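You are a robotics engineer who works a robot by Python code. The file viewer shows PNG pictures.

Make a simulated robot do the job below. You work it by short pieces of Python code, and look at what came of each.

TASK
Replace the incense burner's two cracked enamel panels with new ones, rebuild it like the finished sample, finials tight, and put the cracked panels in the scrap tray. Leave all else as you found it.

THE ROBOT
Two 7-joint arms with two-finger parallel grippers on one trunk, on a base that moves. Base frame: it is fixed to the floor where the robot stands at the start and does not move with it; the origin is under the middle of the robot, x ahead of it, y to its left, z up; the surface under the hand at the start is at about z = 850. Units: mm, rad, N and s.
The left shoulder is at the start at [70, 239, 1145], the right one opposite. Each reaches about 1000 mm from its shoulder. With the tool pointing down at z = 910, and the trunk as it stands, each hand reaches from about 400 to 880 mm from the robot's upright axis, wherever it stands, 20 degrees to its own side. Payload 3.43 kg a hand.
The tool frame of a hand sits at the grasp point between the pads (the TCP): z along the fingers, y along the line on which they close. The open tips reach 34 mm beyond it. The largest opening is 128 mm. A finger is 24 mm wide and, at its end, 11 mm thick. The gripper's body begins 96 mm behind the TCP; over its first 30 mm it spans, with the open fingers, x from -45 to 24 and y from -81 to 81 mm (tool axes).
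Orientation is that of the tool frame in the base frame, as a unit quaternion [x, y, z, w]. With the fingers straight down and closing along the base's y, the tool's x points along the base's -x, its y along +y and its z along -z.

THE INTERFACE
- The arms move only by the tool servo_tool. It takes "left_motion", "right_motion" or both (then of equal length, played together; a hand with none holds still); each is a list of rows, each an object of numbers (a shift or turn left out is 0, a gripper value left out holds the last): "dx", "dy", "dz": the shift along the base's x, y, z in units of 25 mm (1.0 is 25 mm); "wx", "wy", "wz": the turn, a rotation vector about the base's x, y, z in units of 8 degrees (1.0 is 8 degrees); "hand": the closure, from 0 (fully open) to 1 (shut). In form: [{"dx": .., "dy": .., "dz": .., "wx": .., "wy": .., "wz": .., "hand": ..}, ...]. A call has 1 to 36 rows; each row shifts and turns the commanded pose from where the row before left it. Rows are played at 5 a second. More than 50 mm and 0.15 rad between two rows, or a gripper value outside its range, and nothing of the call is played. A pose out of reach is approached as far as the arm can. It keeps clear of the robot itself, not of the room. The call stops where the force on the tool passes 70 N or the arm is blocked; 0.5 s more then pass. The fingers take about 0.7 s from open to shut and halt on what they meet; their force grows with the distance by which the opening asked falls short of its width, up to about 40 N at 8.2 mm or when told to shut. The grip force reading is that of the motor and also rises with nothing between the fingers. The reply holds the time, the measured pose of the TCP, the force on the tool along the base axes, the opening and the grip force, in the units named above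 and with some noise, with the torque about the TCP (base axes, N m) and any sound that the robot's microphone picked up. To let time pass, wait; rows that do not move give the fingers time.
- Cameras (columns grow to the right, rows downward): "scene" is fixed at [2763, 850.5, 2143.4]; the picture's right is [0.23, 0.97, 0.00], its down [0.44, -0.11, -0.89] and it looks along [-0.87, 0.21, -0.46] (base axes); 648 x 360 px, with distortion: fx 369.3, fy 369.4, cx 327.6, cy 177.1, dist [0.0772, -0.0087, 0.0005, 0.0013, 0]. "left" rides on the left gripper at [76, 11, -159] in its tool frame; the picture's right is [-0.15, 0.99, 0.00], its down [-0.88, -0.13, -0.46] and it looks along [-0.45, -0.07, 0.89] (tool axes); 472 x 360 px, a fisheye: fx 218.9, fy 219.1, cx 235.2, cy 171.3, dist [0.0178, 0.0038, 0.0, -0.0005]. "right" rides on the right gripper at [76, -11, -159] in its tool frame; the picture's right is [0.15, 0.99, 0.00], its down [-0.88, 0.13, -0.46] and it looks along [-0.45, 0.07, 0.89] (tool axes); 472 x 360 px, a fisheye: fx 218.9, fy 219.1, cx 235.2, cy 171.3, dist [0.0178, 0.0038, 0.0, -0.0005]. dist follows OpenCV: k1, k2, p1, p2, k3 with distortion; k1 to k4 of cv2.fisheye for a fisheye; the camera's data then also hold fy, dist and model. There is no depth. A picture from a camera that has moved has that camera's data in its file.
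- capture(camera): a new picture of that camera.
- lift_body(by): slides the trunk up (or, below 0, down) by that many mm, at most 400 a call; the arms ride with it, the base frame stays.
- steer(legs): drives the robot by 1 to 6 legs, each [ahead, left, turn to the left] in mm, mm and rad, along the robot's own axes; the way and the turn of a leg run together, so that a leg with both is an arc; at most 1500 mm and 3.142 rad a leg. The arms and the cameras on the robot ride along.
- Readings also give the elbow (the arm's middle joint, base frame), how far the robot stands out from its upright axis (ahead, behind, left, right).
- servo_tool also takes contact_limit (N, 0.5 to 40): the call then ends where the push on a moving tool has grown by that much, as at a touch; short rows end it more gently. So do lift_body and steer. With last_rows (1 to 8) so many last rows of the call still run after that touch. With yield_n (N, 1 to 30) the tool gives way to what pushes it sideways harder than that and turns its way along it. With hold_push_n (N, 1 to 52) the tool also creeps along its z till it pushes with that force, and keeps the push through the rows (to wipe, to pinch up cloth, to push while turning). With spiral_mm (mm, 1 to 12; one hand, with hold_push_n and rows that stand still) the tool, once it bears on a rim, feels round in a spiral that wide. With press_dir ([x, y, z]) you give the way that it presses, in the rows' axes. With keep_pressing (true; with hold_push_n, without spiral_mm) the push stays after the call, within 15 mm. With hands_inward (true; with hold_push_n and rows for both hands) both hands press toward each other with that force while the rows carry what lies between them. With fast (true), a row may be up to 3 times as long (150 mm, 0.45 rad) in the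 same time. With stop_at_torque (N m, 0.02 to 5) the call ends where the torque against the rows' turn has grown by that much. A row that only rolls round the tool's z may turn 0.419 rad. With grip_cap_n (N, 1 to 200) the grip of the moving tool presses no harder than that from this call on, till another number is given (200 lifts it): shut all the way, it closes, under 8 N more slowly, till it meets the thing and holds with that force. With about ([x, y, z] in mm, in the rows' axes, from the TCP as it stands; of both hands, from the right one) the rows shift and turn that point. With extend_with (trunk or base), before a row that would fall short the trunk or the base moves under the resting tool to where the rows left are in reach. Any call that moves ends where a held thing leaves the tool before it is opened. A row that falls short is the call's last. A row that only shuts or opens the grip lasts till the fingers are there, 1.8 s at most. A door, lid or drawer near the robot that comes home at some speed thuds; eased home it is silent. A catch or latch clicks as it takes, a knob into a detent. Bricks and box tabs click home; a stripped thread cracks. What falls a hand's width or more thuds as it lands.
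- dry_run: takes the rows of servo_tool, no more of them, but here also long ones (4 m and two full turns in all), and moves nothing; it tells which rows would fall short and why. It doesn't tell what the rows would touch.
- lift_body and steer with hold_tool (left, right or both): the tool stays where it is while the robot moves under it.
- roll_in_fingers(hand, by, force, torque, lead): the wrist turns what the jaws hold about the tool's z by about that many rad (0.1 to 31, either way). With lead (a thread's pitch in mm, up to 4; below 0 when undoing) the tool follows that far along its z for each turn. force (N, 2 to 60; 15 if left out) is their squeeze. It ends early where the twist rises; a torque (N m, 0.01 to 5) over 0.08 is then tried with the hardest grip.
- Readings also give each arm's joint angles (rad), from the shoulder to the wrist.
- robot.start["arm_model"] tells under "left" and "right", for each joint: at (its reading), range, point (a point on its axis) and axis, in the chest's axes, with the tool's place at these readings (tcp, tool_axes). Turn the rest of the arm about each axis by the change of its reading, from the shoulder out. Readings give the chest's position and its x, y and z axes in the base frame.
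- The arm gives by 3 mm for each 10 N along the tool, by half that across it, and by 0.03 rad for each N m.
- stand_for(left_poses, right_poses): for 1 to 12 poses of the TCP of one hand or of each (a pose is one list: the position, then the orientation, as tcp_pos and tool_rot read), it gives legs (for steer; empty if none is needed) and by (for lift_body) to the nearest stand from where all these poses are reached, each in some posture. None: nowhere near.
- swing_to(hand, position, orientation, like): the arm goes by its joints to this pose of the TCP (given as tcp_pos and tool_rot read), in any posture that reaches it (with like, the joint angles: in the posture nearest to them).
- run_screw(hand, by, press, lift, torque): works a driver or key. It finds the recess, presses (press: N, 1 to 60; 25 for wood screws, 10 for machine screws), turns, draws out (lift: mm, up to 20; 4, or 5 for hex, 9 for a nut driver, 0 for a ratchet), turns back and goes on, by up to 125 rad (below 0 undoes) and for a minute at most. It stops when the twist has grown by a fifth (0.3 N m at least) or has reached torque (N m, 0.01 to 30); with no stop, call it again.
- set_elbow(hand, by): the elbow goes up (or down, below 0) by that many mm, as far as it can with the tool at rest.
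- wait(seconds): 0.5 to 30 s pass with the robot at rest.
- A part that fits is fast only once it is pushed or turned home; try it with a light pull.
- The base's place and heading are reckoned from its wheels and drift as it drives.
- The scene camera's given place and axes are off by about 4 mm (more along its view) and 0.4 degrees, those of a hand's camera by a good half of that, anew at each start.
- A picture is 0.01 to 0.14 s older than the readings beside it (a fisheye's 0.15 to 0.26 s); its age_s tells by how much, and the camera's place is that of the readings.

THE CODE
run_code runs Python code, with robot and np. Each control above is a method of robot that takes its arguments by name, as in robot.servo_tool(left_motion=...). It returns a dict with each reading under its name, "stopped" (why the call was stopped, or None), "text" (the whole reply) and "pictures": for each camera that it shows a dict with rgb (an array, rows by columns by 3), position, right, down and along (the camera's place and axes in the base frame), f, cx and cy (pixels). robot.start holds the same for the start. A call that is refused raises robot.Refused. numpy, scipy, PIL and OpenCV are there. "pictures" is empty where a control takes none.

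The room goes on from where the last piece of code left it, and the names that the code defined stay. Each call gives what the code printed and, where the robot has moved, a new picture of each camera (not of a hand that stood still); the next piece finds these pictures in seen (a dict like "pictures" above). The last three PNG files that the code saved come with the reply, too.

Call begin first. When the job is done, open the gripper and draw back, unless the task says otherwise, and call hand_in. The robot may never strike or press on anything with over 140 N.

Request:
begin()

```text
The code runs in /workdir/runs/start0.
t: 0.0
left_tcp_pos: [523.8, 479.6, 1165.3]
left_tool_rot: [-0.001, 1.0, 0.0, 0.001]
left_contact_force: [1.1, 0.6, -1.6]
left_wrist_torque: [0.02, -0.01, -0.01]
left_finger_gap: 128.1
left_gripper_force: 0.1
left_joint angles: [-0.363, 2.224, 0.49, 1.655, 2.175, -1.557, 0.36]
left_elbow: [192.0, 571.7, 1389.1]
right_tcp_pos: [672.9, -8.9, 1116.5]
right_tool_rot: [0.001, 1.0, -0.001, 0.0]
right_contact_force: [-0.2, -0.5, -0.2]
right_wrist_torque: [0.03, 0.0, 0.02]
right_finger_gap: 128.0
right_gripper_force: 0.1
right_joint angles: [1.901, 0.171, -1.552, 1.189, -1.297, 1.756, -2.094]
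right_elbow: [473.9, -280.4, 1284.8]
trunk travel left (down, up): [-625.0, 315.0]
robot x, y, heading: [0.0, 3.3, -0.001]
stands out: [725.0, 299.0, 657.0, 351.0]
chest position: [4.7, 2.0, 1144.0]
chest axes: [[1.0, 0.0, -0.004], [0.0, 1.0, -0.0017], [0.004, 0.0017, 1.0]]
at 0 s; pictures: scene, right, left
```

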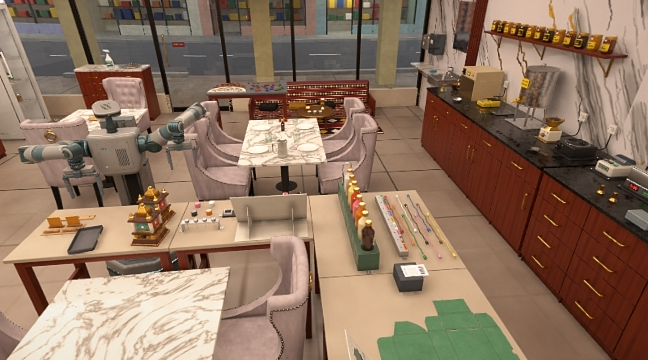

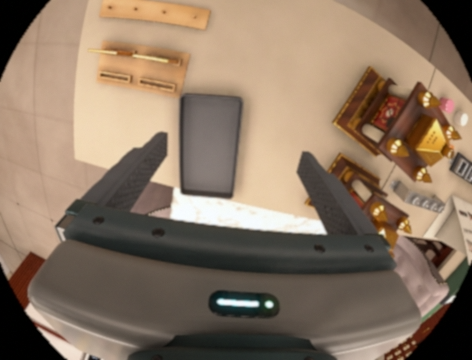

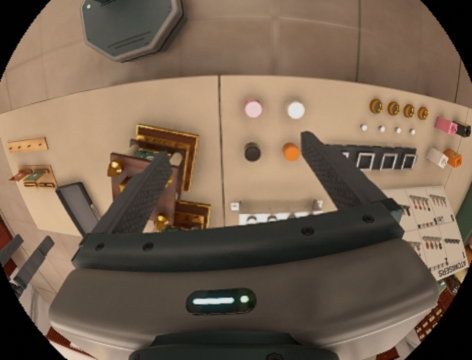

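```python
import numpy as np, cv2
from PIL import Image
print(robot.start.keys())
for k,p in robot.start['pictures'].items():
    print(k,{a:(b if a!='rgb' else b.shape) for a,b in p.items()})
print(robot.start['arm_model'])
def up(img,name,box=None,s=3):
    if box is not None:
        img=img[box[1]:box[3],box[0]:box[2]]
    im=cv2.resize(img,None,fx=s,fy=s,interpolation=cv2.INTER_CUBIC)
    Image.fromarray(im).save(name)
P=robot.start['pictures']
up(P['scene']['rgb'],'a.png',(0,160,260,290),5)
up(P['right']['rgb'],'b.png',None,3)
up(P['left']['rgb'],'c.png',None,3)
```

```text
dict_keys(['stopped', 'text', 't', 'left_tcp_pos', 'left_tool_rot', 'left_contact_force', 'left_wrist_torque', 'left_finger_gap', 'left_gripper_force', 'left_joint angles', 'left_elbow', 'right_tcp_pos', 'right_tool_rot', 'right_contact_force', 'right_wrist_torque', 'right_finger_gap', 'right_gripper_force', 'right_joint angles', 'right_elbow', 'trunk travel left (down, up)', 'robot x, y, heading', 'stands out', 'chest position', 'chest axes', 'pictures', 'arm_model'])
scene {'position': array([2763. ,  850.5, 2143.4]), 'right': array([0.2345, 0.9721, 0.    ]), 'down': array([ 0.4433, -0.1069, -0.89  ]), 'along': array([-0.8651,  0.2087, -0.456 ]), 'f': 369.3, 'cx': 327.6, 'cy': 177.1, 'fy': 369.4, 'dist': array([ 0.0772, -0.0087,  0.0005,  0.0013,  0.    ]), 'model': 'radial', 'age_s': 0.087, 'rgb': (360, 648, 3)}
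right {'position': array([ 596.3,  -21.5, 1275.7]), 'right': array([-1.433e-01,  9.897e-01, -2.000e-04]), 'down': array([0.8809, 0.1277, 0.4559]), 'along': array([ 0.4512,  0.0652, -0.89  ]), 'f': 218.9, 'cx': 235.2, 'cy': 171.3, 'fy': 219.1, 'dist': array([ 0.0178,  0.0038,  0.    , -0.0005]), 'model': 'fisheye', 'age_s': 0.251, 'rgb': (360, 472, 3)}
left {'position': array([ 446.3,  491. , 1324.5]), 'right': array([ 1.455e-01,  9.893e-01, -2.000e-04]), 'down': array([ 0.8812, -0.1295,  0.4547]), 'along': array([ 0.4499, -0.0662, -0.8907]), 'f': 218.9, 'cx': 235.2, 'cy': 171.3, 'fy': 219.1, 'dist': array([ 0.0178,  0.0038,  0.    , -0.0005]), 'model': 'fisheye', 'age_s': 0.255, 'rgb': (360, 472, 3)}
{'left': {'at': [-0.3625, 2.22372, 0.49009, 1.65405, 2.17416, -1.55736, 0.35919], 'range': [[-1.15192, 2.96706], [-0.40143, 2.56563], [-2.56563, 2.56563], [0.03491, 2.51327], [-2.86234, 2.86234], [-2.00713, 2.00713], [-3.00197, 3.00197]], 'point': [[65.4, 161.4, 0.9], [65.4, 237.5, 1.0], [92.8, 339.5, 74.3], [188.0, 568.1, 246.6], [298.4, 555.3, 264.4], [512.7, 475.0, 262.7], [513.1, 475.1, 207.7]], 'axis': [[0.0, -1.0, -0.0017], [0.9364, 0.0006, -0.3509], [-0.2132, -0.7934, -0.5702], [0.1948, 0.5374, -0.8205], [-0.9364, 0.3509, 0.0075], [-0.351, -0.9364, -0.005], [-0.0074, -0.0026, 1.0]], 'slides': [False, False, False, False, False, False, False], 'tcp': [514.4, 475.6, 26.7], 'tool_axes': [[-1.0, -0.0006, -0.0074], [-0.0006, 1.0, 0.0026], [0.0074, 0.0026, -1.0]]}, 'right': {'at': [1.90049, 0.17157, -1.55142, 1.18787, -1.29695, 1.75615, -2.0944], 'range': [[-1.15192, 2.96706], [-0.40143, 2.56563], [-2.56563, 2.56563], [0.03491, 2.51327], [-2.86234, 2.86234], [-2.00713, 2.00713], [-3.00197, 3.00197]], 'point': [[65.4, -165.2, 0.4], [65.4, -241.4, 0.2], [185.1, -263.4, 41.7],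 [469.3, -282.6, 140.8], [548.5, -208.3, 170.2], [661.1, -13.8, 213.9], [661.5, -13.6, 158.9]], 'axis': [[0.0, -1.0, -0.0017], [0.3275, 0.0016, -0.9449], [0.931, -0.1713, 0.3224], [-0.3305, -0.0207, 0.9436], [0.4916, 0.8497, 0.1909], [-0.865, 0.5017, -0.0054], [0.0081, 0.003, -1.0]], 'slides': [False, False, False, False, False, False, False], 'tcp': [663.0, -13.1, -22.1], 'tool_axes': [[-1.0, 0.002, -0.0081], [0.002, 1.0, 0.0031], [0.0081, 0.003, -1.0]]}}
at 0 s; pictures: a.png, b.png, c.png
```

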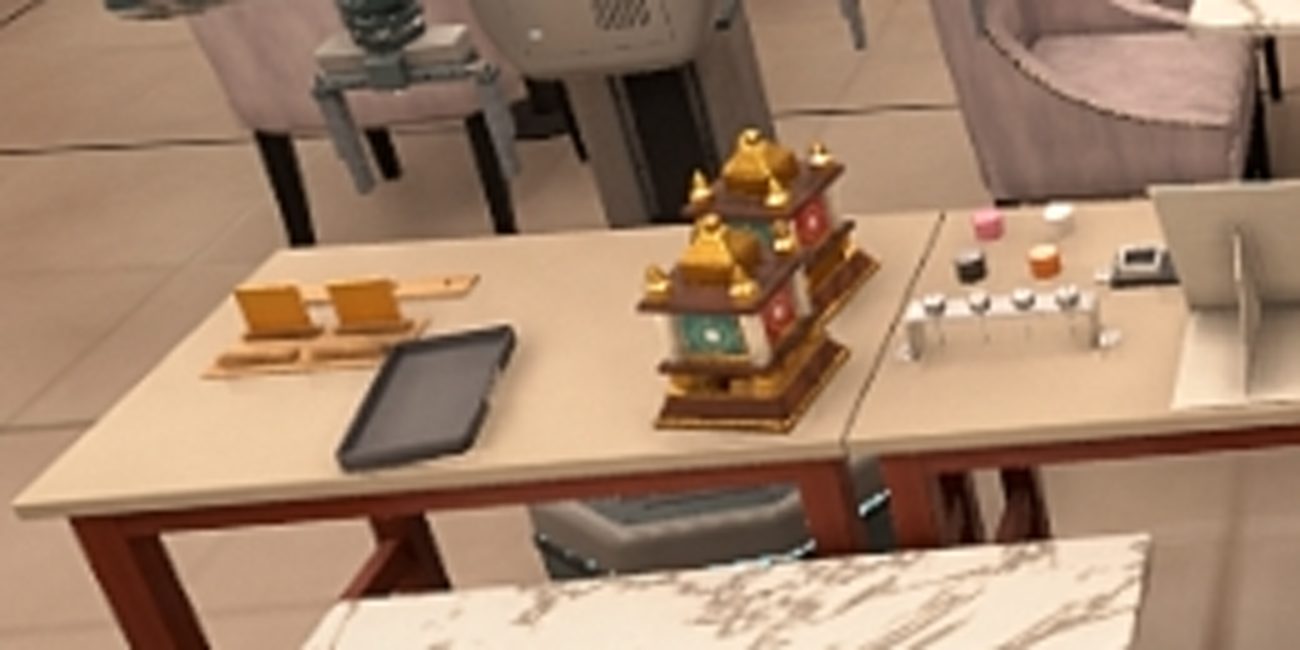

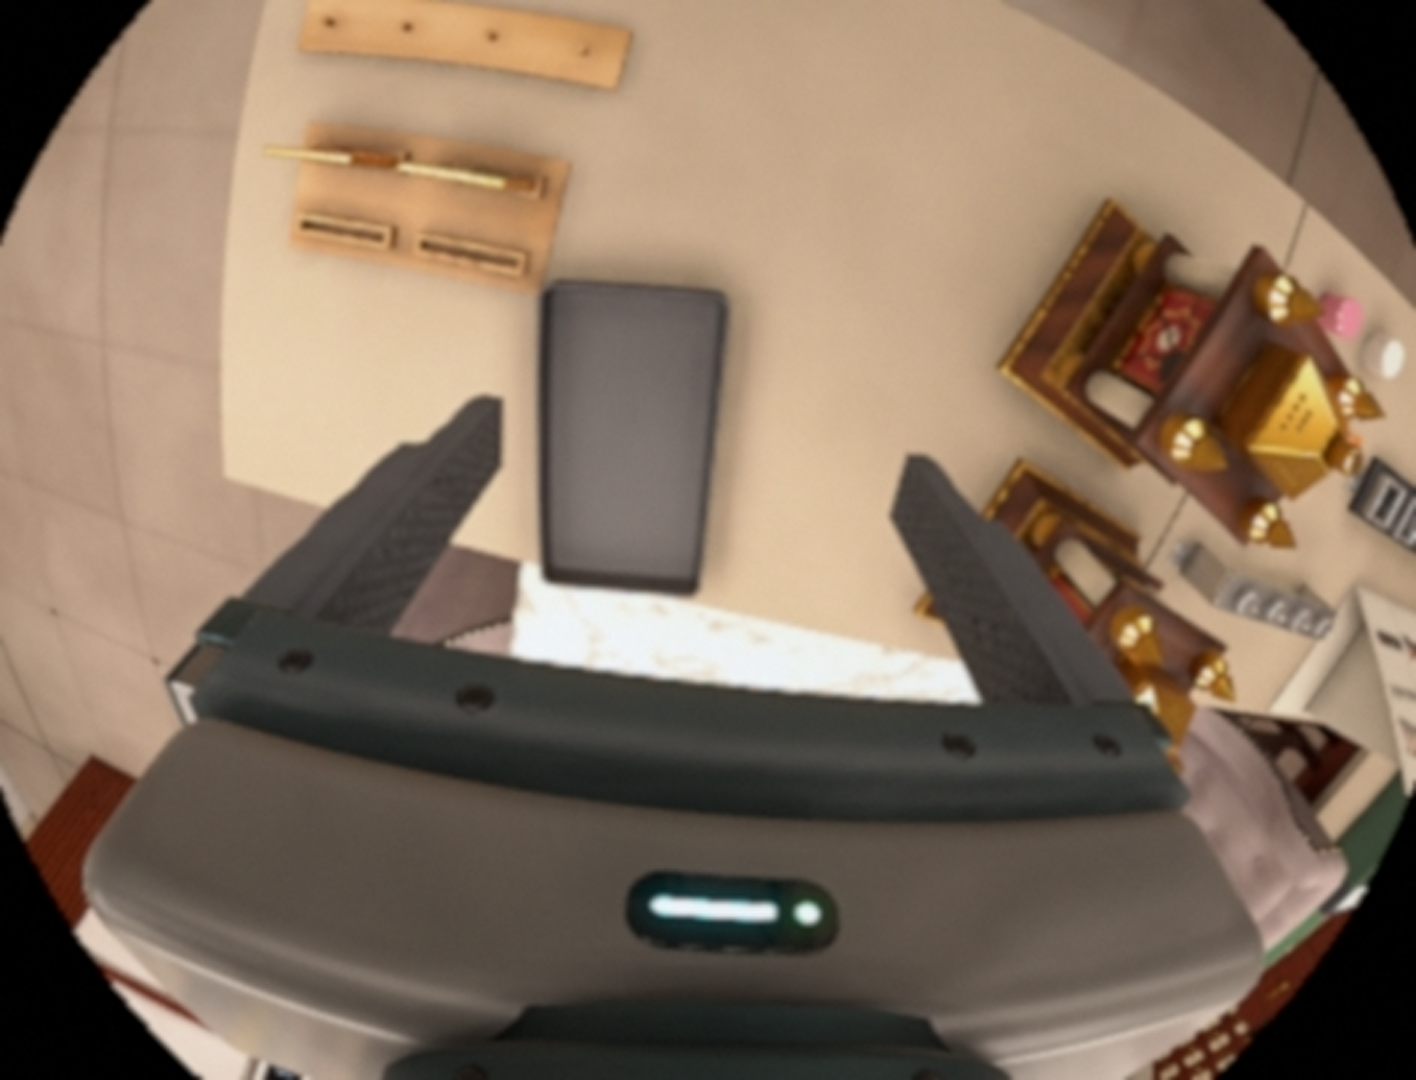

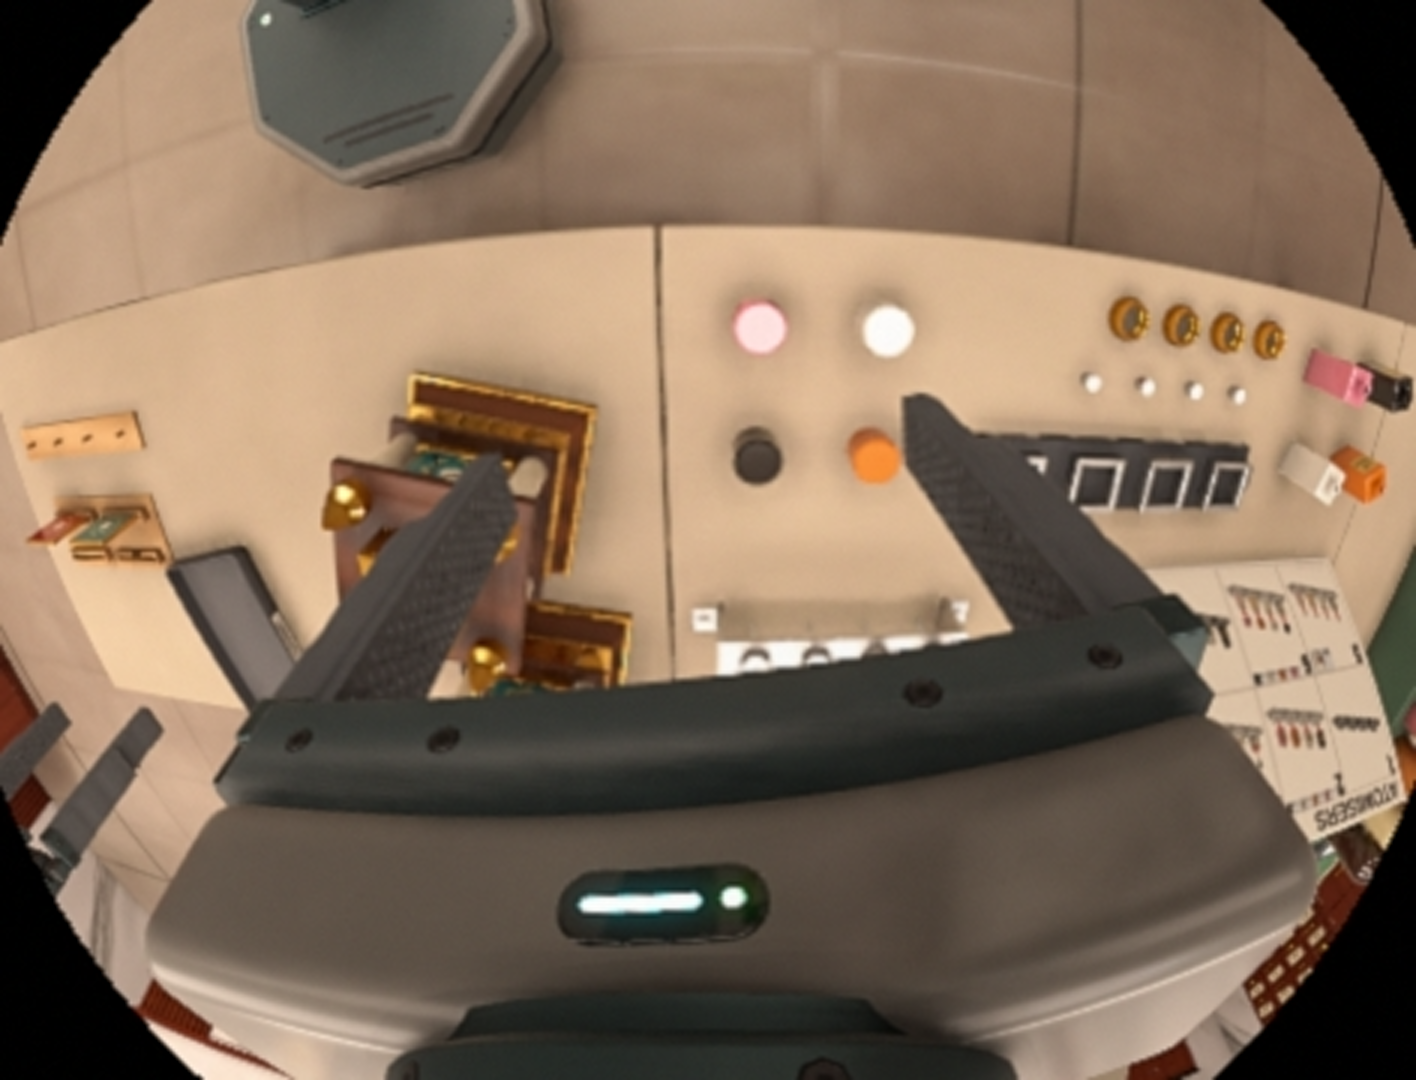

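```python
from scipy.spatial.transform import Rotation as Rot
import time
def ray(p,u,v):
    K=np.array([[p['f'],0,p['cx']],[0,p['fy'],p['cy']],[0,0,1]])
    pt=np.array([[[u,v]]],float)
    if p['model']=='fisheye':
        x=(u-p['cx'])/p['f']; y=(v-p['cy'])/p['fy']; td=np.hypot(x,y); k=p['dist']; t=td
        for _ in range(10):
            t=t-(t*(1+k[0]*t**2+k[1]*t**4+k[2]*t**6+k[3]*t**8)-td)/(1+3*k[0]*t**2+5*k[1]*t**4+7*k[2]*t**6+9*k[3]*t**8)
        s=np.sin(t)/max(td,1e-9); d=np.array([x*s,y*s,np.cos(t)])
    else:
        q=cv2.undistortPoints(pt,K,np.array(p['dist']))[0,0]; d=np.array([q[0],q[1],1.])
    w=d[0]*p['right']+d[1]*p['down']+d[2]*p['along']
    return w/np.linalg.norm(w)
def proj(p,X):
    X=np.asarray(X,float); d=X-p['position']
    x=d@p['right']; y=d@p['down']; z=d@p['along']
    k=p['dist']
    if p['model']=='fisheye':
        r=np.hypot(x,y); t=np.arctan2(r,z); td=t*(1+k[0]*t**2+k[1]*t**4+k[2]*t**6+k[3]*t**8)
        s=td/np.maximum(r,1e-9)
        return np.stack([p['cx']+p['f']*x*s,p['cy']+p['fy']*y*s],-1)
    x=x/z;y=y/z;r2=x*x+y*y; rad=1+k[0]*r2+k[1]*r2*r2+k[4]*r2**3
    xd=x*rad+2*k[2]*x*y+k[3]*(r2+2*x*x); yd=y*rad+k[2]*(r2+2*y*y)+2*k[3]*x*y
    return np.stack([p['cx']+p['f']*xd,p['cy']+p['fy']*yd],-1)
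def onz(p,u,v,z):
    d=ray(p,u,v); return p['position']+d*(z-p['position'][2])/d[2]
def tri(obs):
    A=np.zeros((3,3));b=np.zeros(3)
    for p,u,v in obs:
        d=ray(p,u,v);M=np.eye(3)-np.outer(d,d);A+=M;b+=M@p['position']
    X=np.linalg.solve(A,b)
    return X,[np.round(proj(p,X)-[u,v],1) for p,u,v in obs]
def U(u,v,s=3,box=(0,0)): # enlarged px -> original px
    return ((u+.5)/s-.5+box[0],(v+.5)/s-.5+box[1])
np.set_printoptions(precision=1,suppress=True,linewidth=150)
R_=P['right'];L_=P['left'];S_=P['scene']
for n,uv in dict(strip1=(330,22),strip2=(407,27),strip3=(492,37),strip4=(586,50),rackA=(310,122),rackB=(570,162),rackC=(540,290),rackD=(292,245),trayA=(545,282),trayB=(728,292),trayC=(700,595),trayD=(543,583),b1a=(1110,198),b1b=(1000,368),b1c=(1135,468),b2a=(1020,460),b2b=(915,605),tab=(222,475)).items():
    print(n,onz(R_,*U(*uv),850))
for n,uv in dict(b1a=(410,375),b1d=(598,405),b1c=(570,575),b2=(633,612),t=(660,225)).items():
    print(n,onz(L_,*U(*uv),850))
print(tri([(R_,*U(1280,298)),(L_,*U(345,503))]))
```

```text
strip1 [ 482.8 -291.9  850. ]
strip2 [ 491.2 -231.5  850. ]
strip3 [ 499.8 -171.   850. ]
strip4 [ 506.5 -109.2  850. ]
rackA [ 554.  -300.2  850. ]
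rackB [ 580.  -109.9  850. ]
rackC [ 664.8 -121.4  850. ]
rackD [ 641.6 -312.2  850. ]
trayA [ 659.2 -118.4  850. ]
trayB [651.5   0.3 850. ]
trayC [882.3  14.7 850. ]
trayD [ 890.3 -109.3  850. ]
b1a [527.7 251.3 850. ]
b1b [667.7 197.4 850. ]
b1c [720.1 347.3 850. ]
b2a [732.4 236.4 850. ]
b2b [869.5 189.9 850. ]
tab [ 833.6 -404.9  850. ]
b1a [529.6 242.4 850. ]
b1d [581.3 387.7 850. ]
b1c [726.5 330.2 850. ]
b2 [772.2 377.  850. ]
t [456.6 456.6 850. ]
(array([ 564.7,  263.4, 1017.3]), [array([-0. , -0.7]), array([0.3, 0.5])])
at 0 s; pictures: none, as the robot has not moved
```

```python
R0=np.diag([-1.,1,-1])
def Rz(a): return Rot.from_euler('z',a,degrees=True).as_matrix()
def Ry(a): return Rot.from_euler('y',a,degrees=True).as_matrix()
def Rx(a): return Rot.from_euler('x',a,degrees=True).as_matrix()
def ori(yaw,tilt=0,side=0): return Rz(yaw)@Ry(-tilt)@Rx(side)@R0   # tilt>0: fingers point toward the yaw heading
ST=dict(robot.start)
def upd(r):
    for k,v in r.items():
        if k not in('pictures',): ST[k]=v
    return r
def pose(h): return np.array(ST[h+'_tcp_pos'],float),Rot.from_quat(ST[h+'_tool_rot']).as_matrix()
def mkrows(p0,Ra,p1,Rb,step=25,astep=7,hand=None,n=None):
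    d=np.asarray(p1,float)-p0; w=Rot.from_matrix(Rb@Ra.T).as_rotvec(degrees=True)
    if n is None: n=int(max(1,np.ceil(np.linalg.norm(d)/step),np.ceil(np.linalg.norm(w)/astep)))
    rows=[]
    for i in range(n):
        r=dict(dx=d[0]/n/25,dy=d[1]/n/25,dz=d[2]/n/25,wx=w[0]/n/8,wy=w[1]/n/8,wz=w[2]/n/8)
        r={k:float(v) for k,v in r.items()}
        if hand is not None: r['hand']=float(hand)
        rows.append(r)
    return rows
def rep(h,r=None):
    p,R=pose(h)
    z=R[:,2]; yaw=np.degrees(np.arctan2(-R[1,0],-R[0,0]))
    print(h,'p',p,'yaw %.1f'%yaw,'z',np.round(z,3).tolist(),'F',ST[h+'_contact_force'],'T',ST[h+'_wrist_torque'],'gap',ST[h+'_finger_gap'],'gf',ST[h+'_gripper_force'],'t',ST['t'],'| stop:',ST.get('stopped'))
def goto(h,p1,Rb=None,step=25,astep=7,hand=None,quiet=False,**kw):
    p0,Ra=pose(h)
    if Rb is None: Rb=Ra
    rows=mkrows(p0,Ra,p1,Rb,step,astep,hand)
    for i in range(0,len(rows),36):
        r=upd(robot.servo_tool(**{h+'_motion':rows[i:i+36]},**kw))
        if r['stopped']: break
    if not quiet: rep(h)
    return r
def dry(h,p1,Rb):
    p0,Ra=pose(h)
    rows=mkrows(p0,Ra,p1,Rb,45,8)
    if len(rows)>36: rows=mkrows(p0,Ra,p1,Rb,n=36)
    r=robot.dry_run(**{h+'_motion':rows}); print(r['text']); return r
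PICS={}
def cap(c,name=None):
    r=robot.capture(camera=c); p=r['pictures'][c]
    if name: PICS[name]=p
    return p
PICS['r0']=R_;PICS['l0']=L_;PICS['s0']=S_
dry('right',[590,90,1020],ori(70,25))
```

```text
every row is in reach
at 0 s; pictures: scene
```

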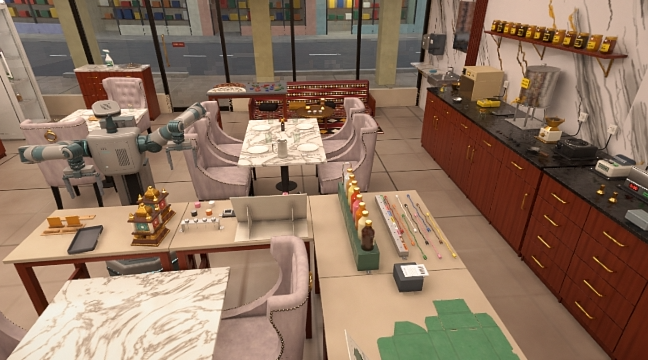

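```python
r=goto('right',[590,90,1020],ori(70,25))
print(ST['right_joint angles'],ST['right_elbow'])
robot.wait(seconds=0.5)
p=cap('right','r1'); up(p['rgb'],'a.png',None,3)
```

```text
right p [ 591.4   90.4 1020. ] yaw 70.2 z [0.138, 0.395, -0.908] F [0.3, -0.2, 1.0] T [-0.01, -0.02, -0.03] gap 128.0 gf 0.2 t 2.9 | stop: None
[1.653, 0.295, -1.429, 1.752, -1.571, 1.295, -2.887] [488.3, -333.3, 1184.4]
at 3 s; pictures: scene, right, a.png
```

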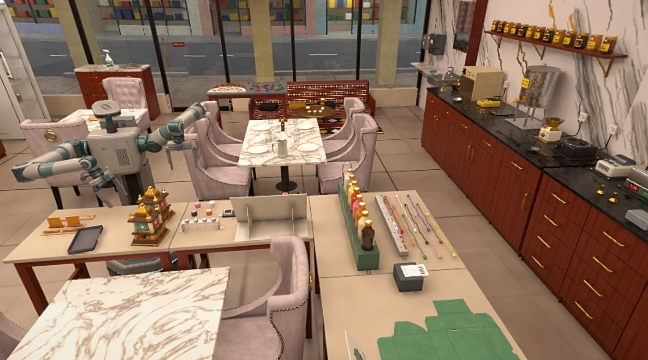

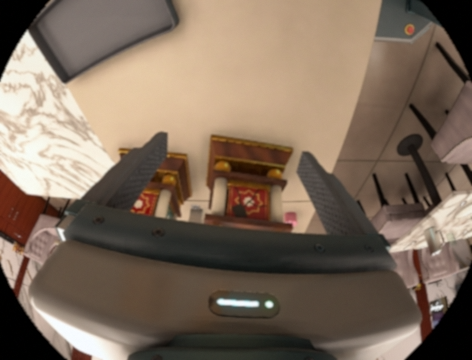

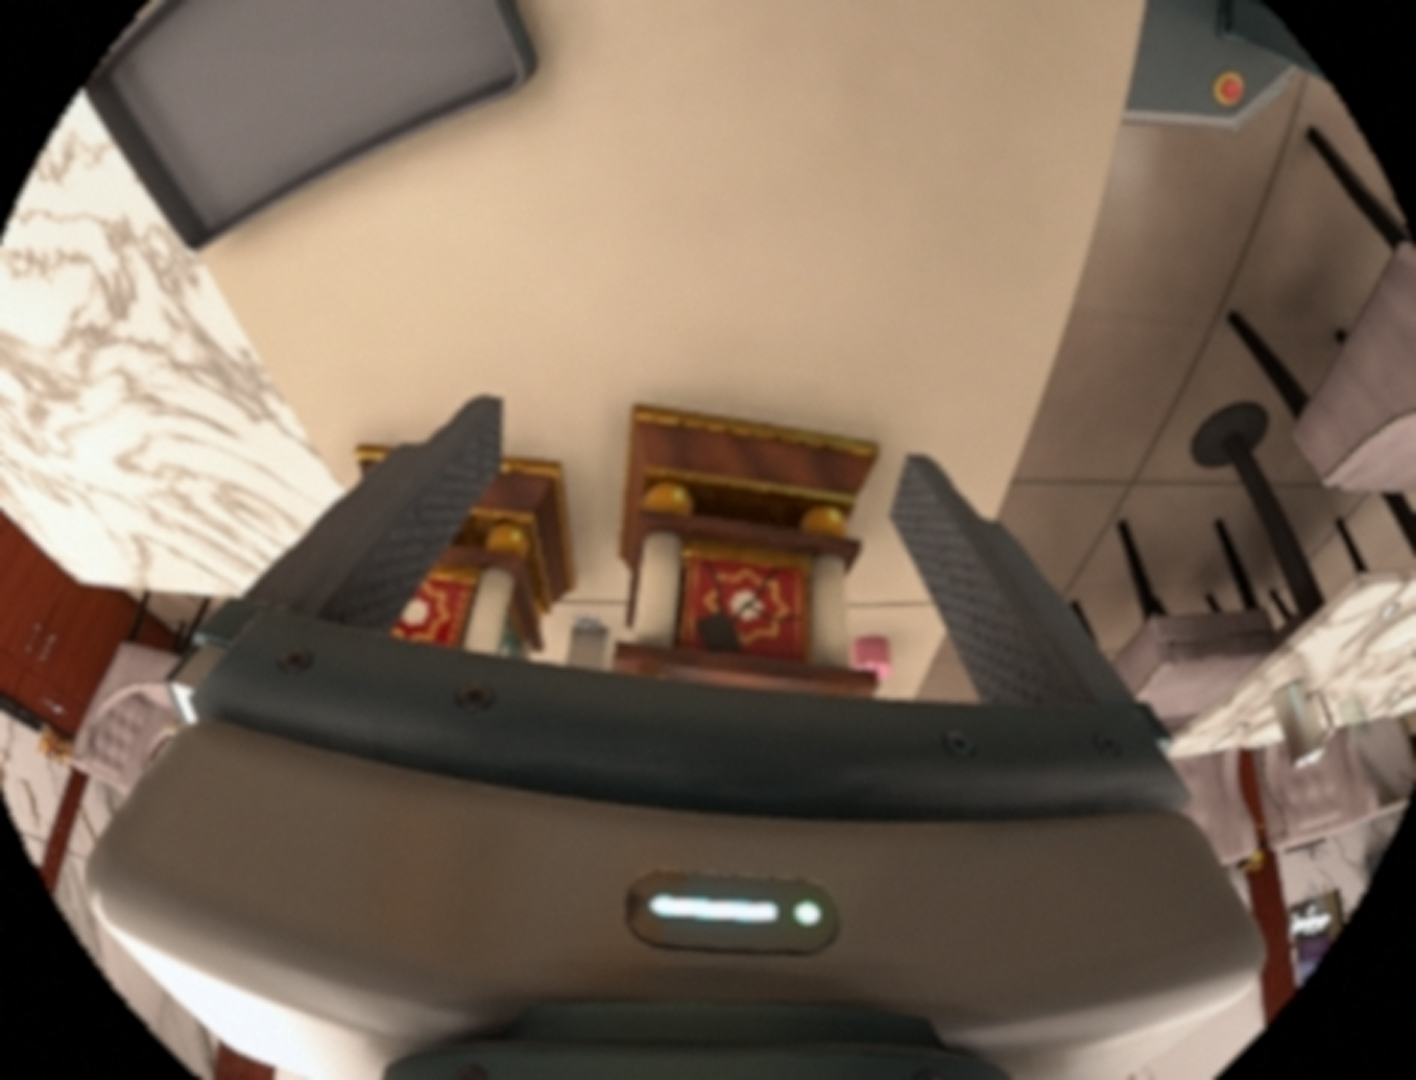

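```python
def warp(p,O,ex,ey,w,h,s):
    # plane view: O centre, ex to the right, ey up; w,h in mm; s px/mm
    a=(np.arange(int(w*s))+.5)/s-w/2; b=h/2-(np.arange(int(h*s))+.5)/s
    A,B=np.meshgrid(a,b)
    X=np.asarray(O,float)+A[...,None]*np.asarray(ex,float)+B[...,None]*np.asarray(ey,float)
    uv=proj(p,X).astype(np.float32)
    return cv2.remap(p['rgb'],uv[...,0],uv[...,1],cv2.INTER_CUBIC)
def look(p,T,w=250,h=250,s=4,upv=(0,0,1)):
    d=np.asarray(T,float)-p['position'];d/=np.linalg.norm(d)
    ex=np.cross(d,upv);ex/=np.linalg.norm(ex);ey=np.cross(ex,d)
    return warp(p,T,ex,ey,w,h,s)
def sv(im,name): Image.fromarray(im).save(name)
def shot(c,name):
    robot.wait(seconds=0.5); return cap(c,name)
r=goto('right',[590,130,1010],ori(68,48))
print(ST['right_joint angles'],ST['right_elbow'])
p=shot('right','r2'); sv(look(p,[680,280,950],450,280,3),'a.png')
```

```text
right p [ 587.3  127.6 1010.4] yaw 68.1 z [0.283, 0.69, -0.666] F [0.4, -0.6, -1.0] T [0.02, 0.0, -0.02] gap 128.0 gf 0.1 t 5.4 | stop: None
[1.499, 0.379, -1.398, 1.943, -1.925, 0.953, -2.684] [478.2, -365.5, 1117.9]
at 6 s; pictures: scene, right, a.png
```

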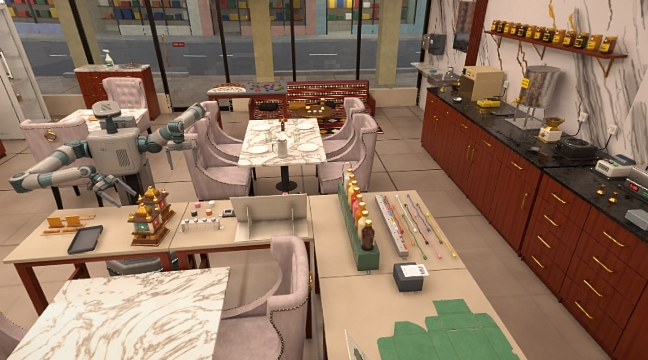

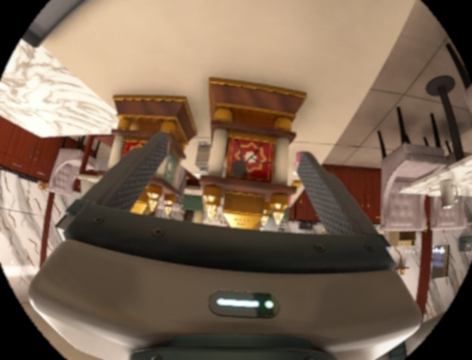

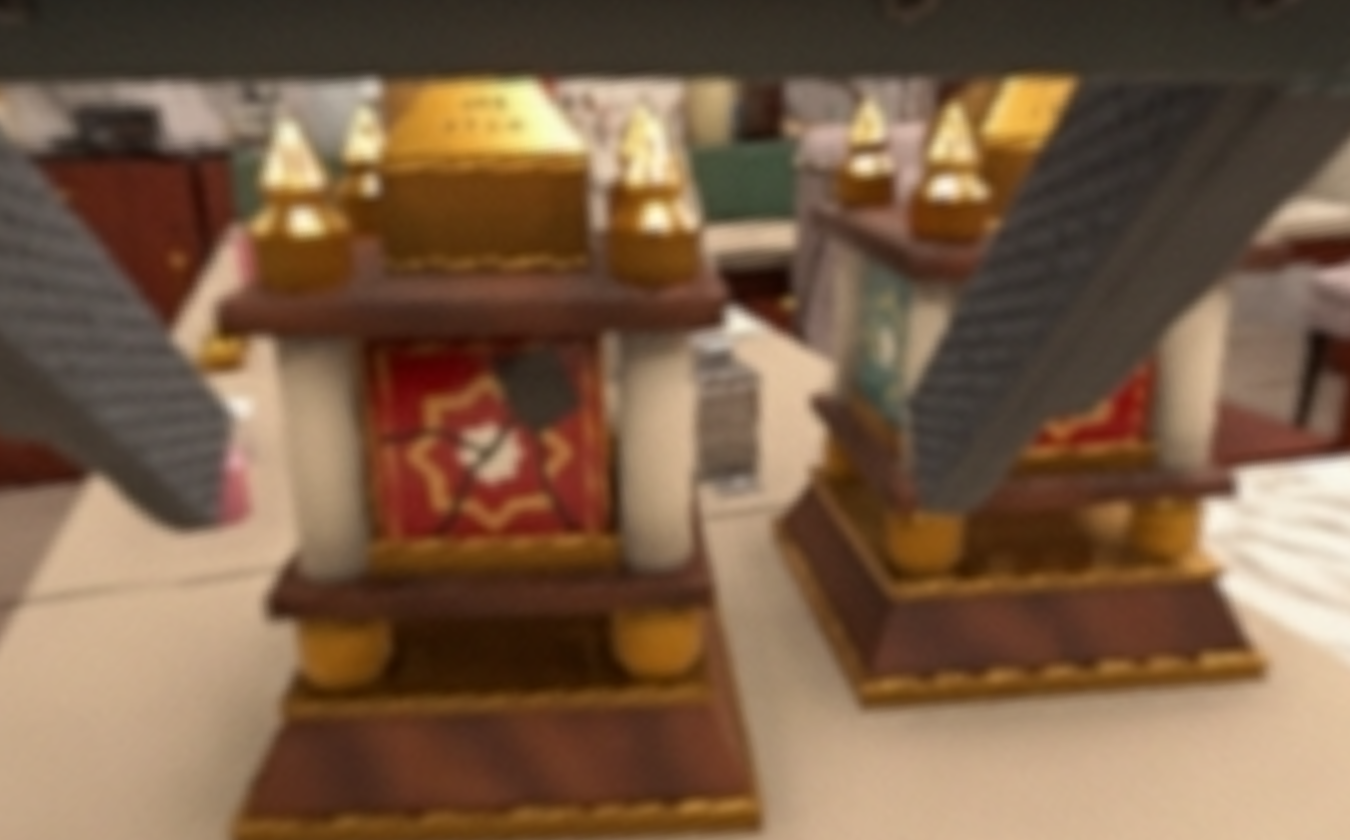

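```python
print(onz(L_,*U(1330,558),850), onz(L_,*U(1150,570),850))
for uv in [(234,240),(311,236)]: print(onz(S_,*uv,850))
print(tri([(S_,231,197),(R_,*U(1355,592))]))
up(S_['rgb'],'a.png',(110,170,330,260),6)
dry('left',[470,348,1020],ori(-20,45))
dry('left',[680,448,1030],ori(-110,40))
```

```text
[ 853.7 1194.4  850. ] [812.  886.9 850. ]
[952.1 734.8 850. ]
[1020.5 1170.9  850. ]
(array([746.8, 705. , 955.8]), [array([-4.5,  9.6]), array([18.3,  1.1])])
left hand would fall short: row 7 (row 7: joint 4 at its end (1 is at the shoulder); short by 14.0 mm and 0.052 rad; the last pose is in reach with the trunk moved by -100.0 mm; with extend_with the robot looks for a place from which the rows are in reach)
left hand would fall short: row 15 (row 15: joint 1, 5 at its end (1 is at the shoulder); short by 8.0 mm and 0.07 rad; another posture of the arm reaches the last pose; with extend_with the robot looks for a place from which the rows are in reach)
at 6 s; pictures: scene, a.png
```

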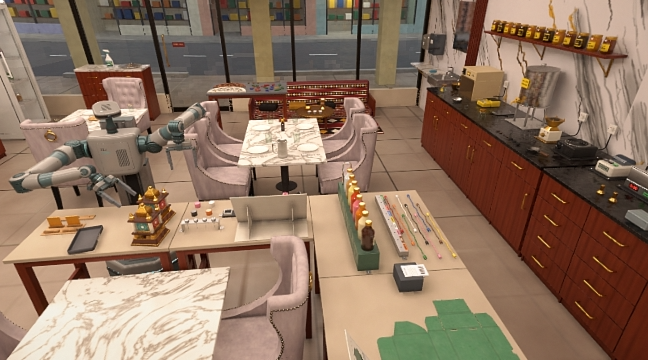

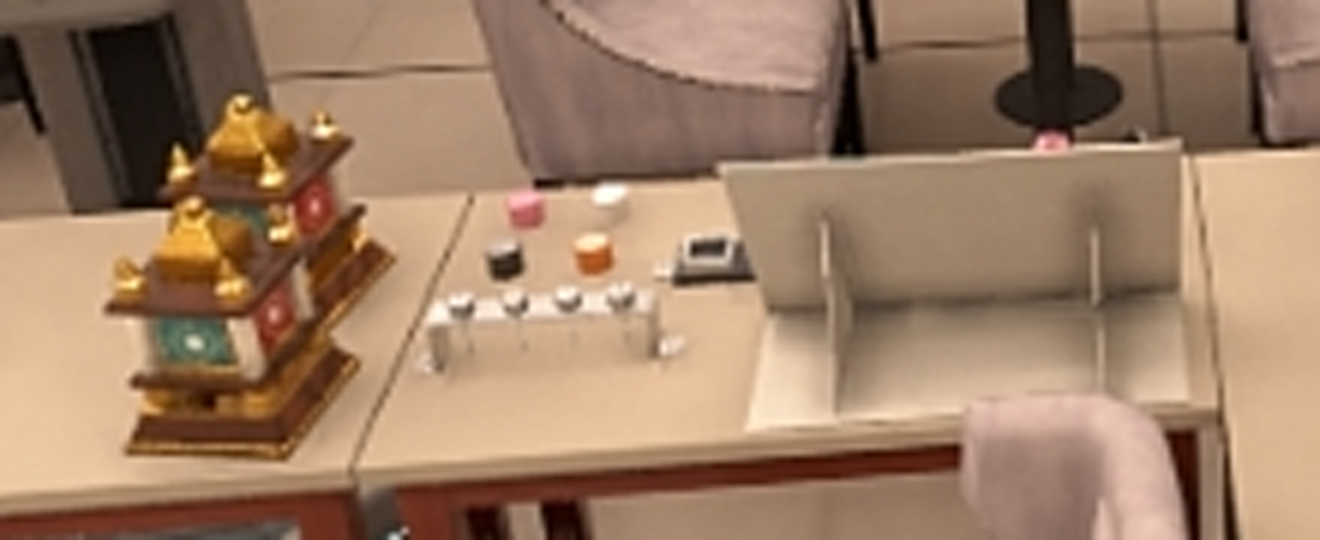

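```python
r=dry('left',[490,345,1000],ori(-20,35))
if 'every row' in r['text']:
    goto('left',[480,380,1100],ori(-15,25))
    goto('left',[490,345,1000],ori(-20,35))
    print(ST['left_joint angles'],ST['left_elbow'])
    p=shot('left','l1'); sv(look(p,[620,293,950],400,280,3),'a.png')
```

```text
every row is in reach
left p [ 478.3  379.  1100.2] yaw -15.0 z [0.411, -0.109, -0.905] F [0.0, 0.2, -0.1] T [0.04, 0.02, -0.02] gap 128.1 gf 0.1 t 8.5 | stop: None
left p [ 490.1  343.3 1001.2] yaw -20.1 z [0.535, -0.2, -0.821] F [0.3, 0.4, -0.4] T [0.02, 0.01, 0.02] gap 128.1 gf 0.1 t 10.1 | stop: None
[-0.375, 1.862, 0.412, 2.454, 1.323, -0.908, 0.812] [146.0, 645.8, 1257.5]
at 11 s; pictures: scene, left, a.png
```

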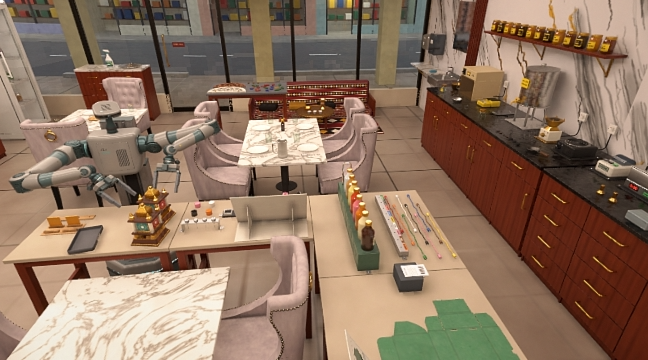

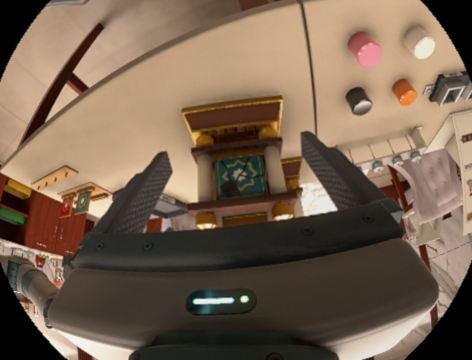

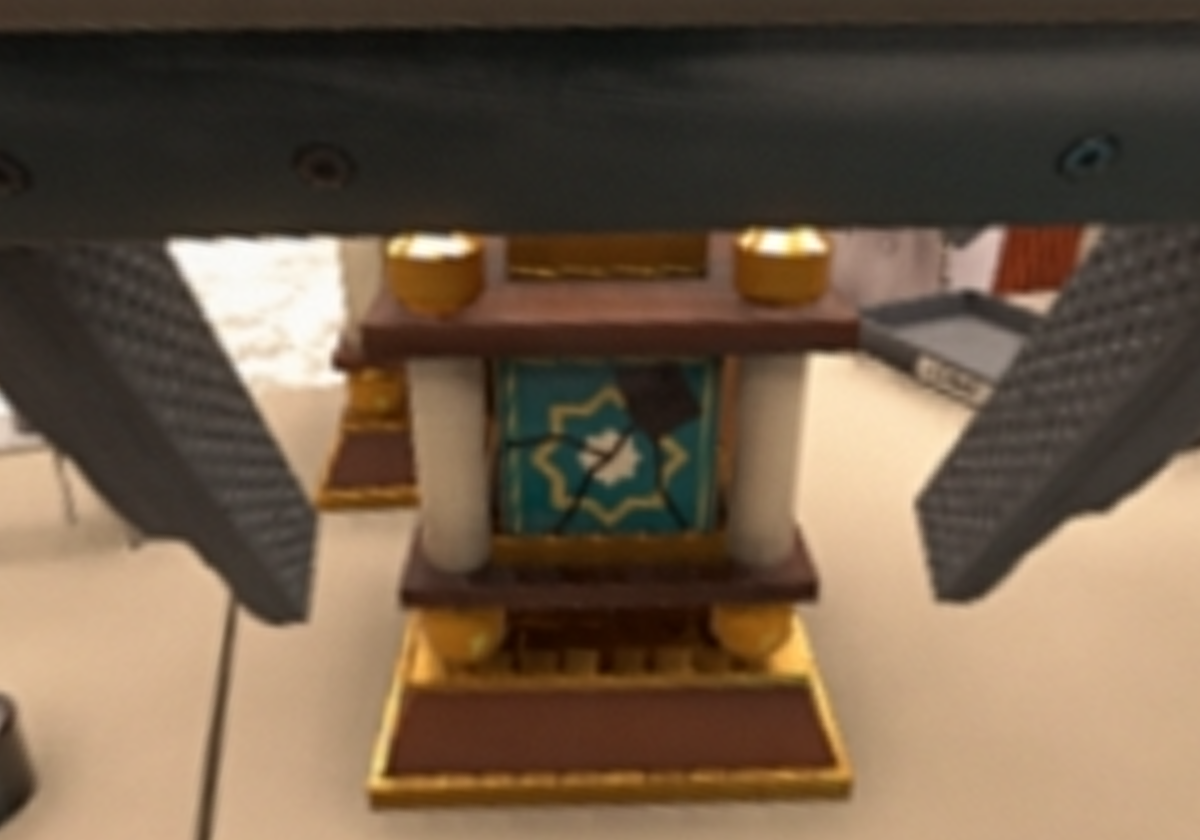

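```python
goto('left',[490,400,1120],ori(-25,20))
r=dry('left',[680,460,1040],ori(-90,35))
r=dry('left',[680,460,1100],ori(-90,35))
```

```text
left p [ 489.3  401.2 1121.4] yaw -25.1 z [0.311, -0.142, -0.94] F [-0.1, 0.1, 0.4] T [0.0, 0.01, 0.04] gap 128.1 gf 0.1 t 12.4 | stop: None
every row is in reach
every row is in reach
at 12 s; pictures: scene, left
```

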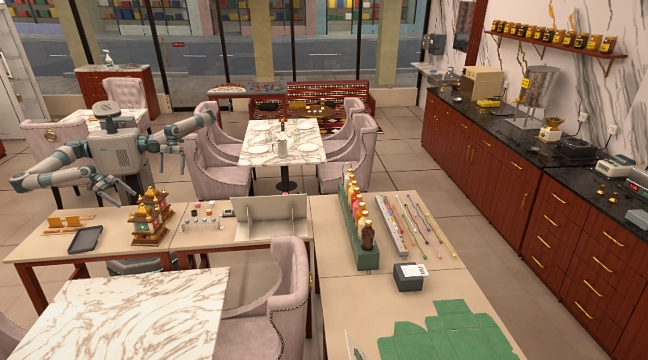

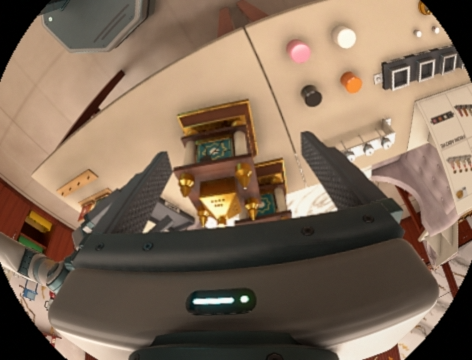

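```python
p=shot('left','l2'); sv(look(p,[680,293,950],400,300,3),'b.png')
goto('left',[690,480,1120],ori(-90,35))
goto('left',[720,480,1050],ori(-92,42))
print(ST['left_joint angles'],ST['left_elbow'])
p=shot('left','l3'); sv(look(p,[720,293,950],480,280,3),'a.png')
```

```text
left p [ 690.9  482.6 1119.4] yaw -89.8 z [0.002, -0.578, -0.816] F [1.0, 0.2, 0.5] T [0.0, 0.0, 0.05] gap 128.1 gf 0.0 t 15.4 | stop: None
left p [ 706.2  478.1 1082.3] yaw -91.1 z [-0.013, -0.621, -0.784] F [0.4, 0.3, -0.8] T [-0.01, 0.01, 0.03] gap 128.1 gf 0.1 t 17.1 | stop: None
[-1.141, 2.421, 0.735, 0.586, 2.84, -1.74, -1.812] [383.4, 505.6, 1256.5]
at 18 s; pictures: scene, left, b.png, a.png
```

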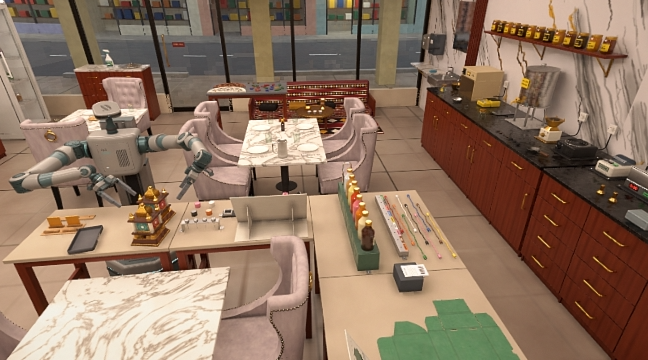

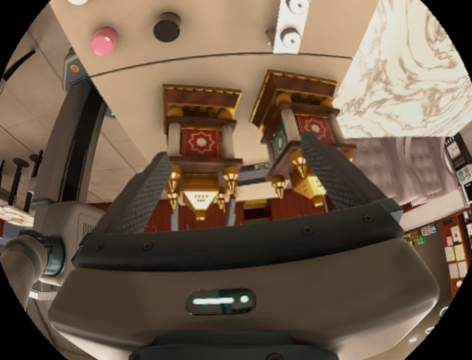

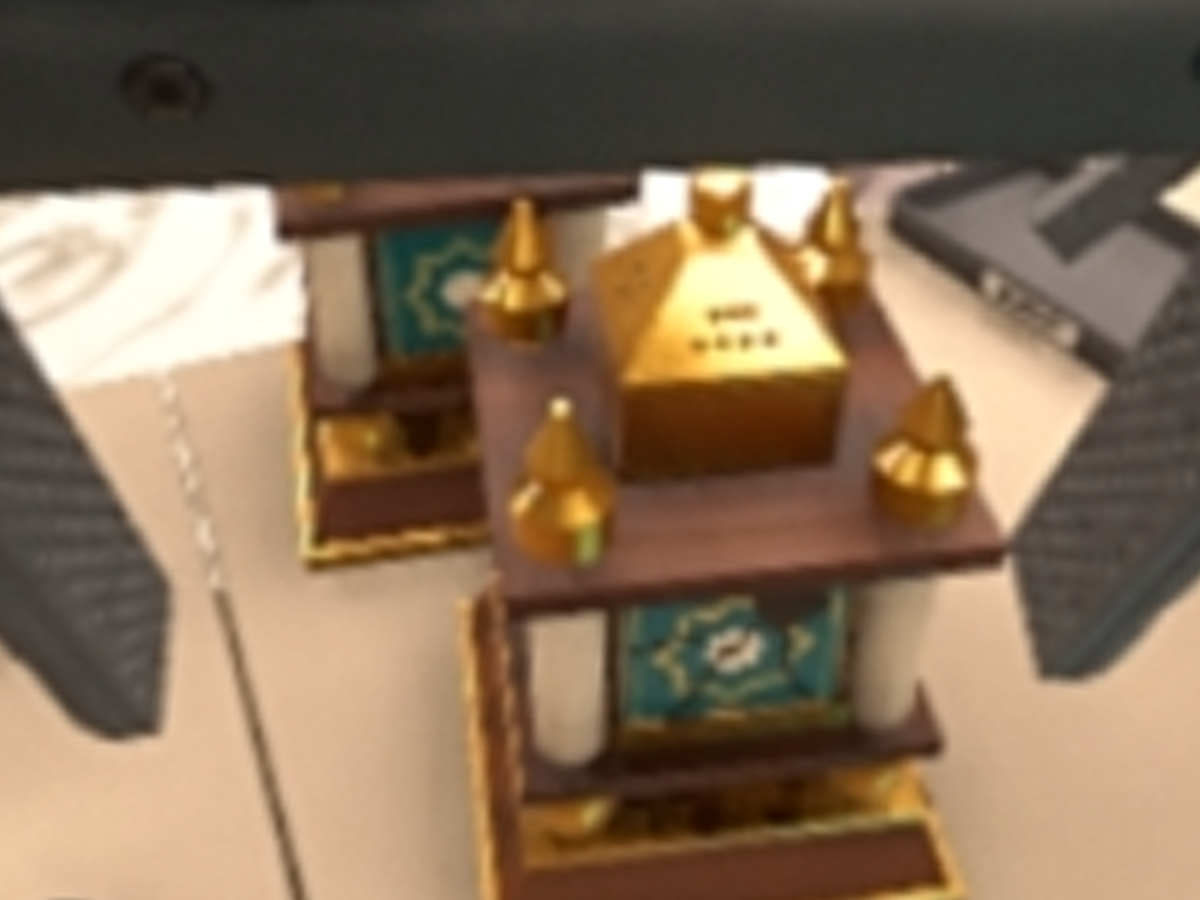

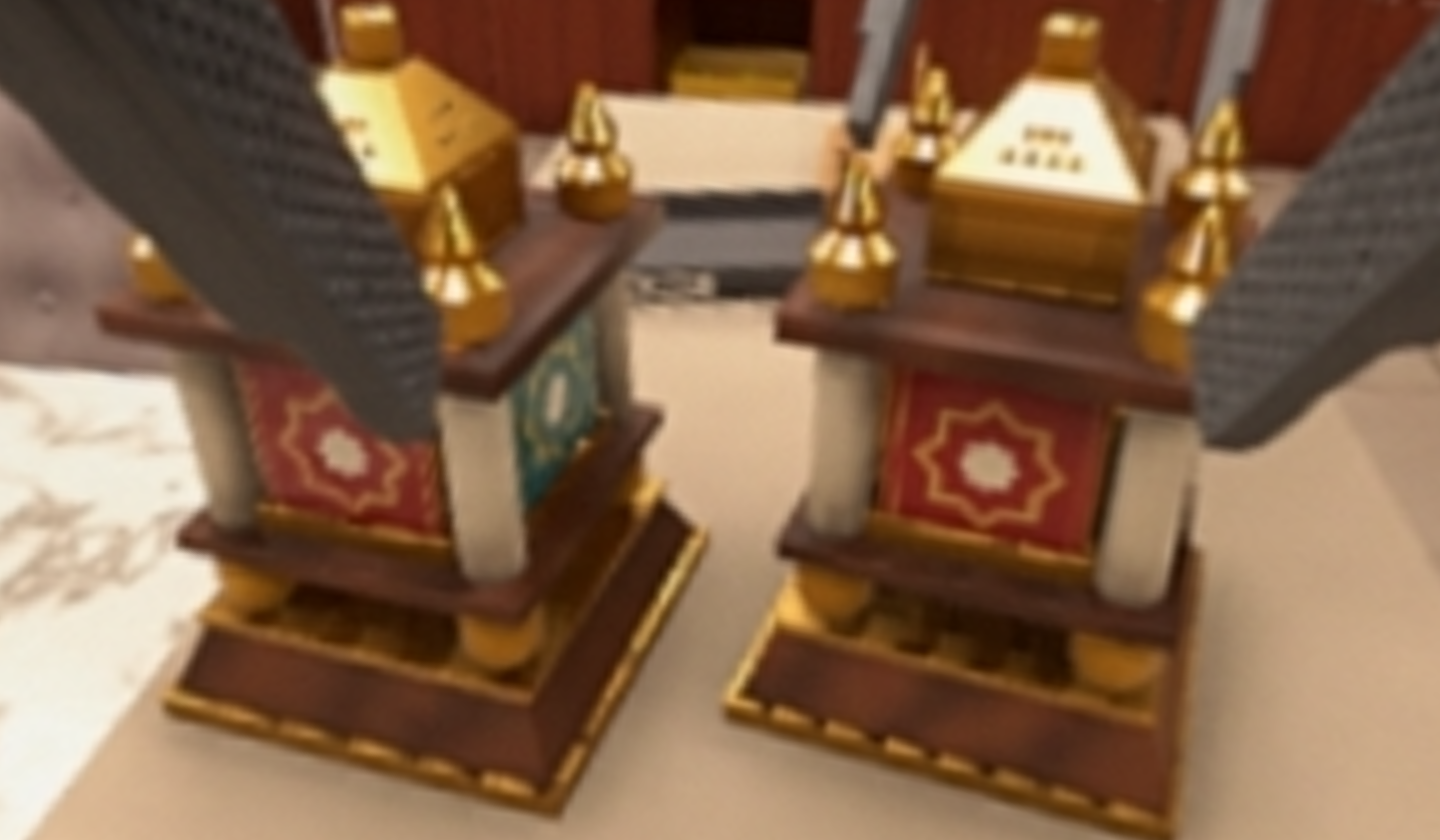

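```python
goto('left',[660,470,1160],ori(-70,20))
goto('left',[640,400,1160],ori(-20,0))
goto('left',[665,280,1150],ori(-20,0))
print(ST['left_joint angles'],ST['left_elbow'])
p=shot('left','l4'); up(p['rgb'],'a.png',(120,30,360,240),5)
```

```text
left p [ 659.3  469.8 1158.5] yaw -69.8 z [0.125, -0.317, -0.94] F [-0.1, -0.3, -0.7] T [0.0, -0.03, 0.0] gap 128.1 gf 0.0 t 19.0 | stop: None
left p [ 640.3  399.9 1161.9] yaw -20.0 z [0.001, -0.006, -1.0] F [-0.1, -0.7, -0.2] T [-0.01, -0.01, -0.01] gap 128.1 gf 0.2 t 22.0 | stop: None
left p [ 665.   278.6 1150.3] yaw -20.1 z [-0.002, -0.002, -1.0] F [0.1, 0.0, 0.5] T [-0.01, 0.0, 0.03] gap 128.1 gf 0.2 t 24.1 | stop: None
[-0.894, 2.557, 1.045, 1.354, 2.129, -1.592, 0.276] [371.2, 451.7, 1366.4]
at 25 s; pictures: scene, left, a.png
```

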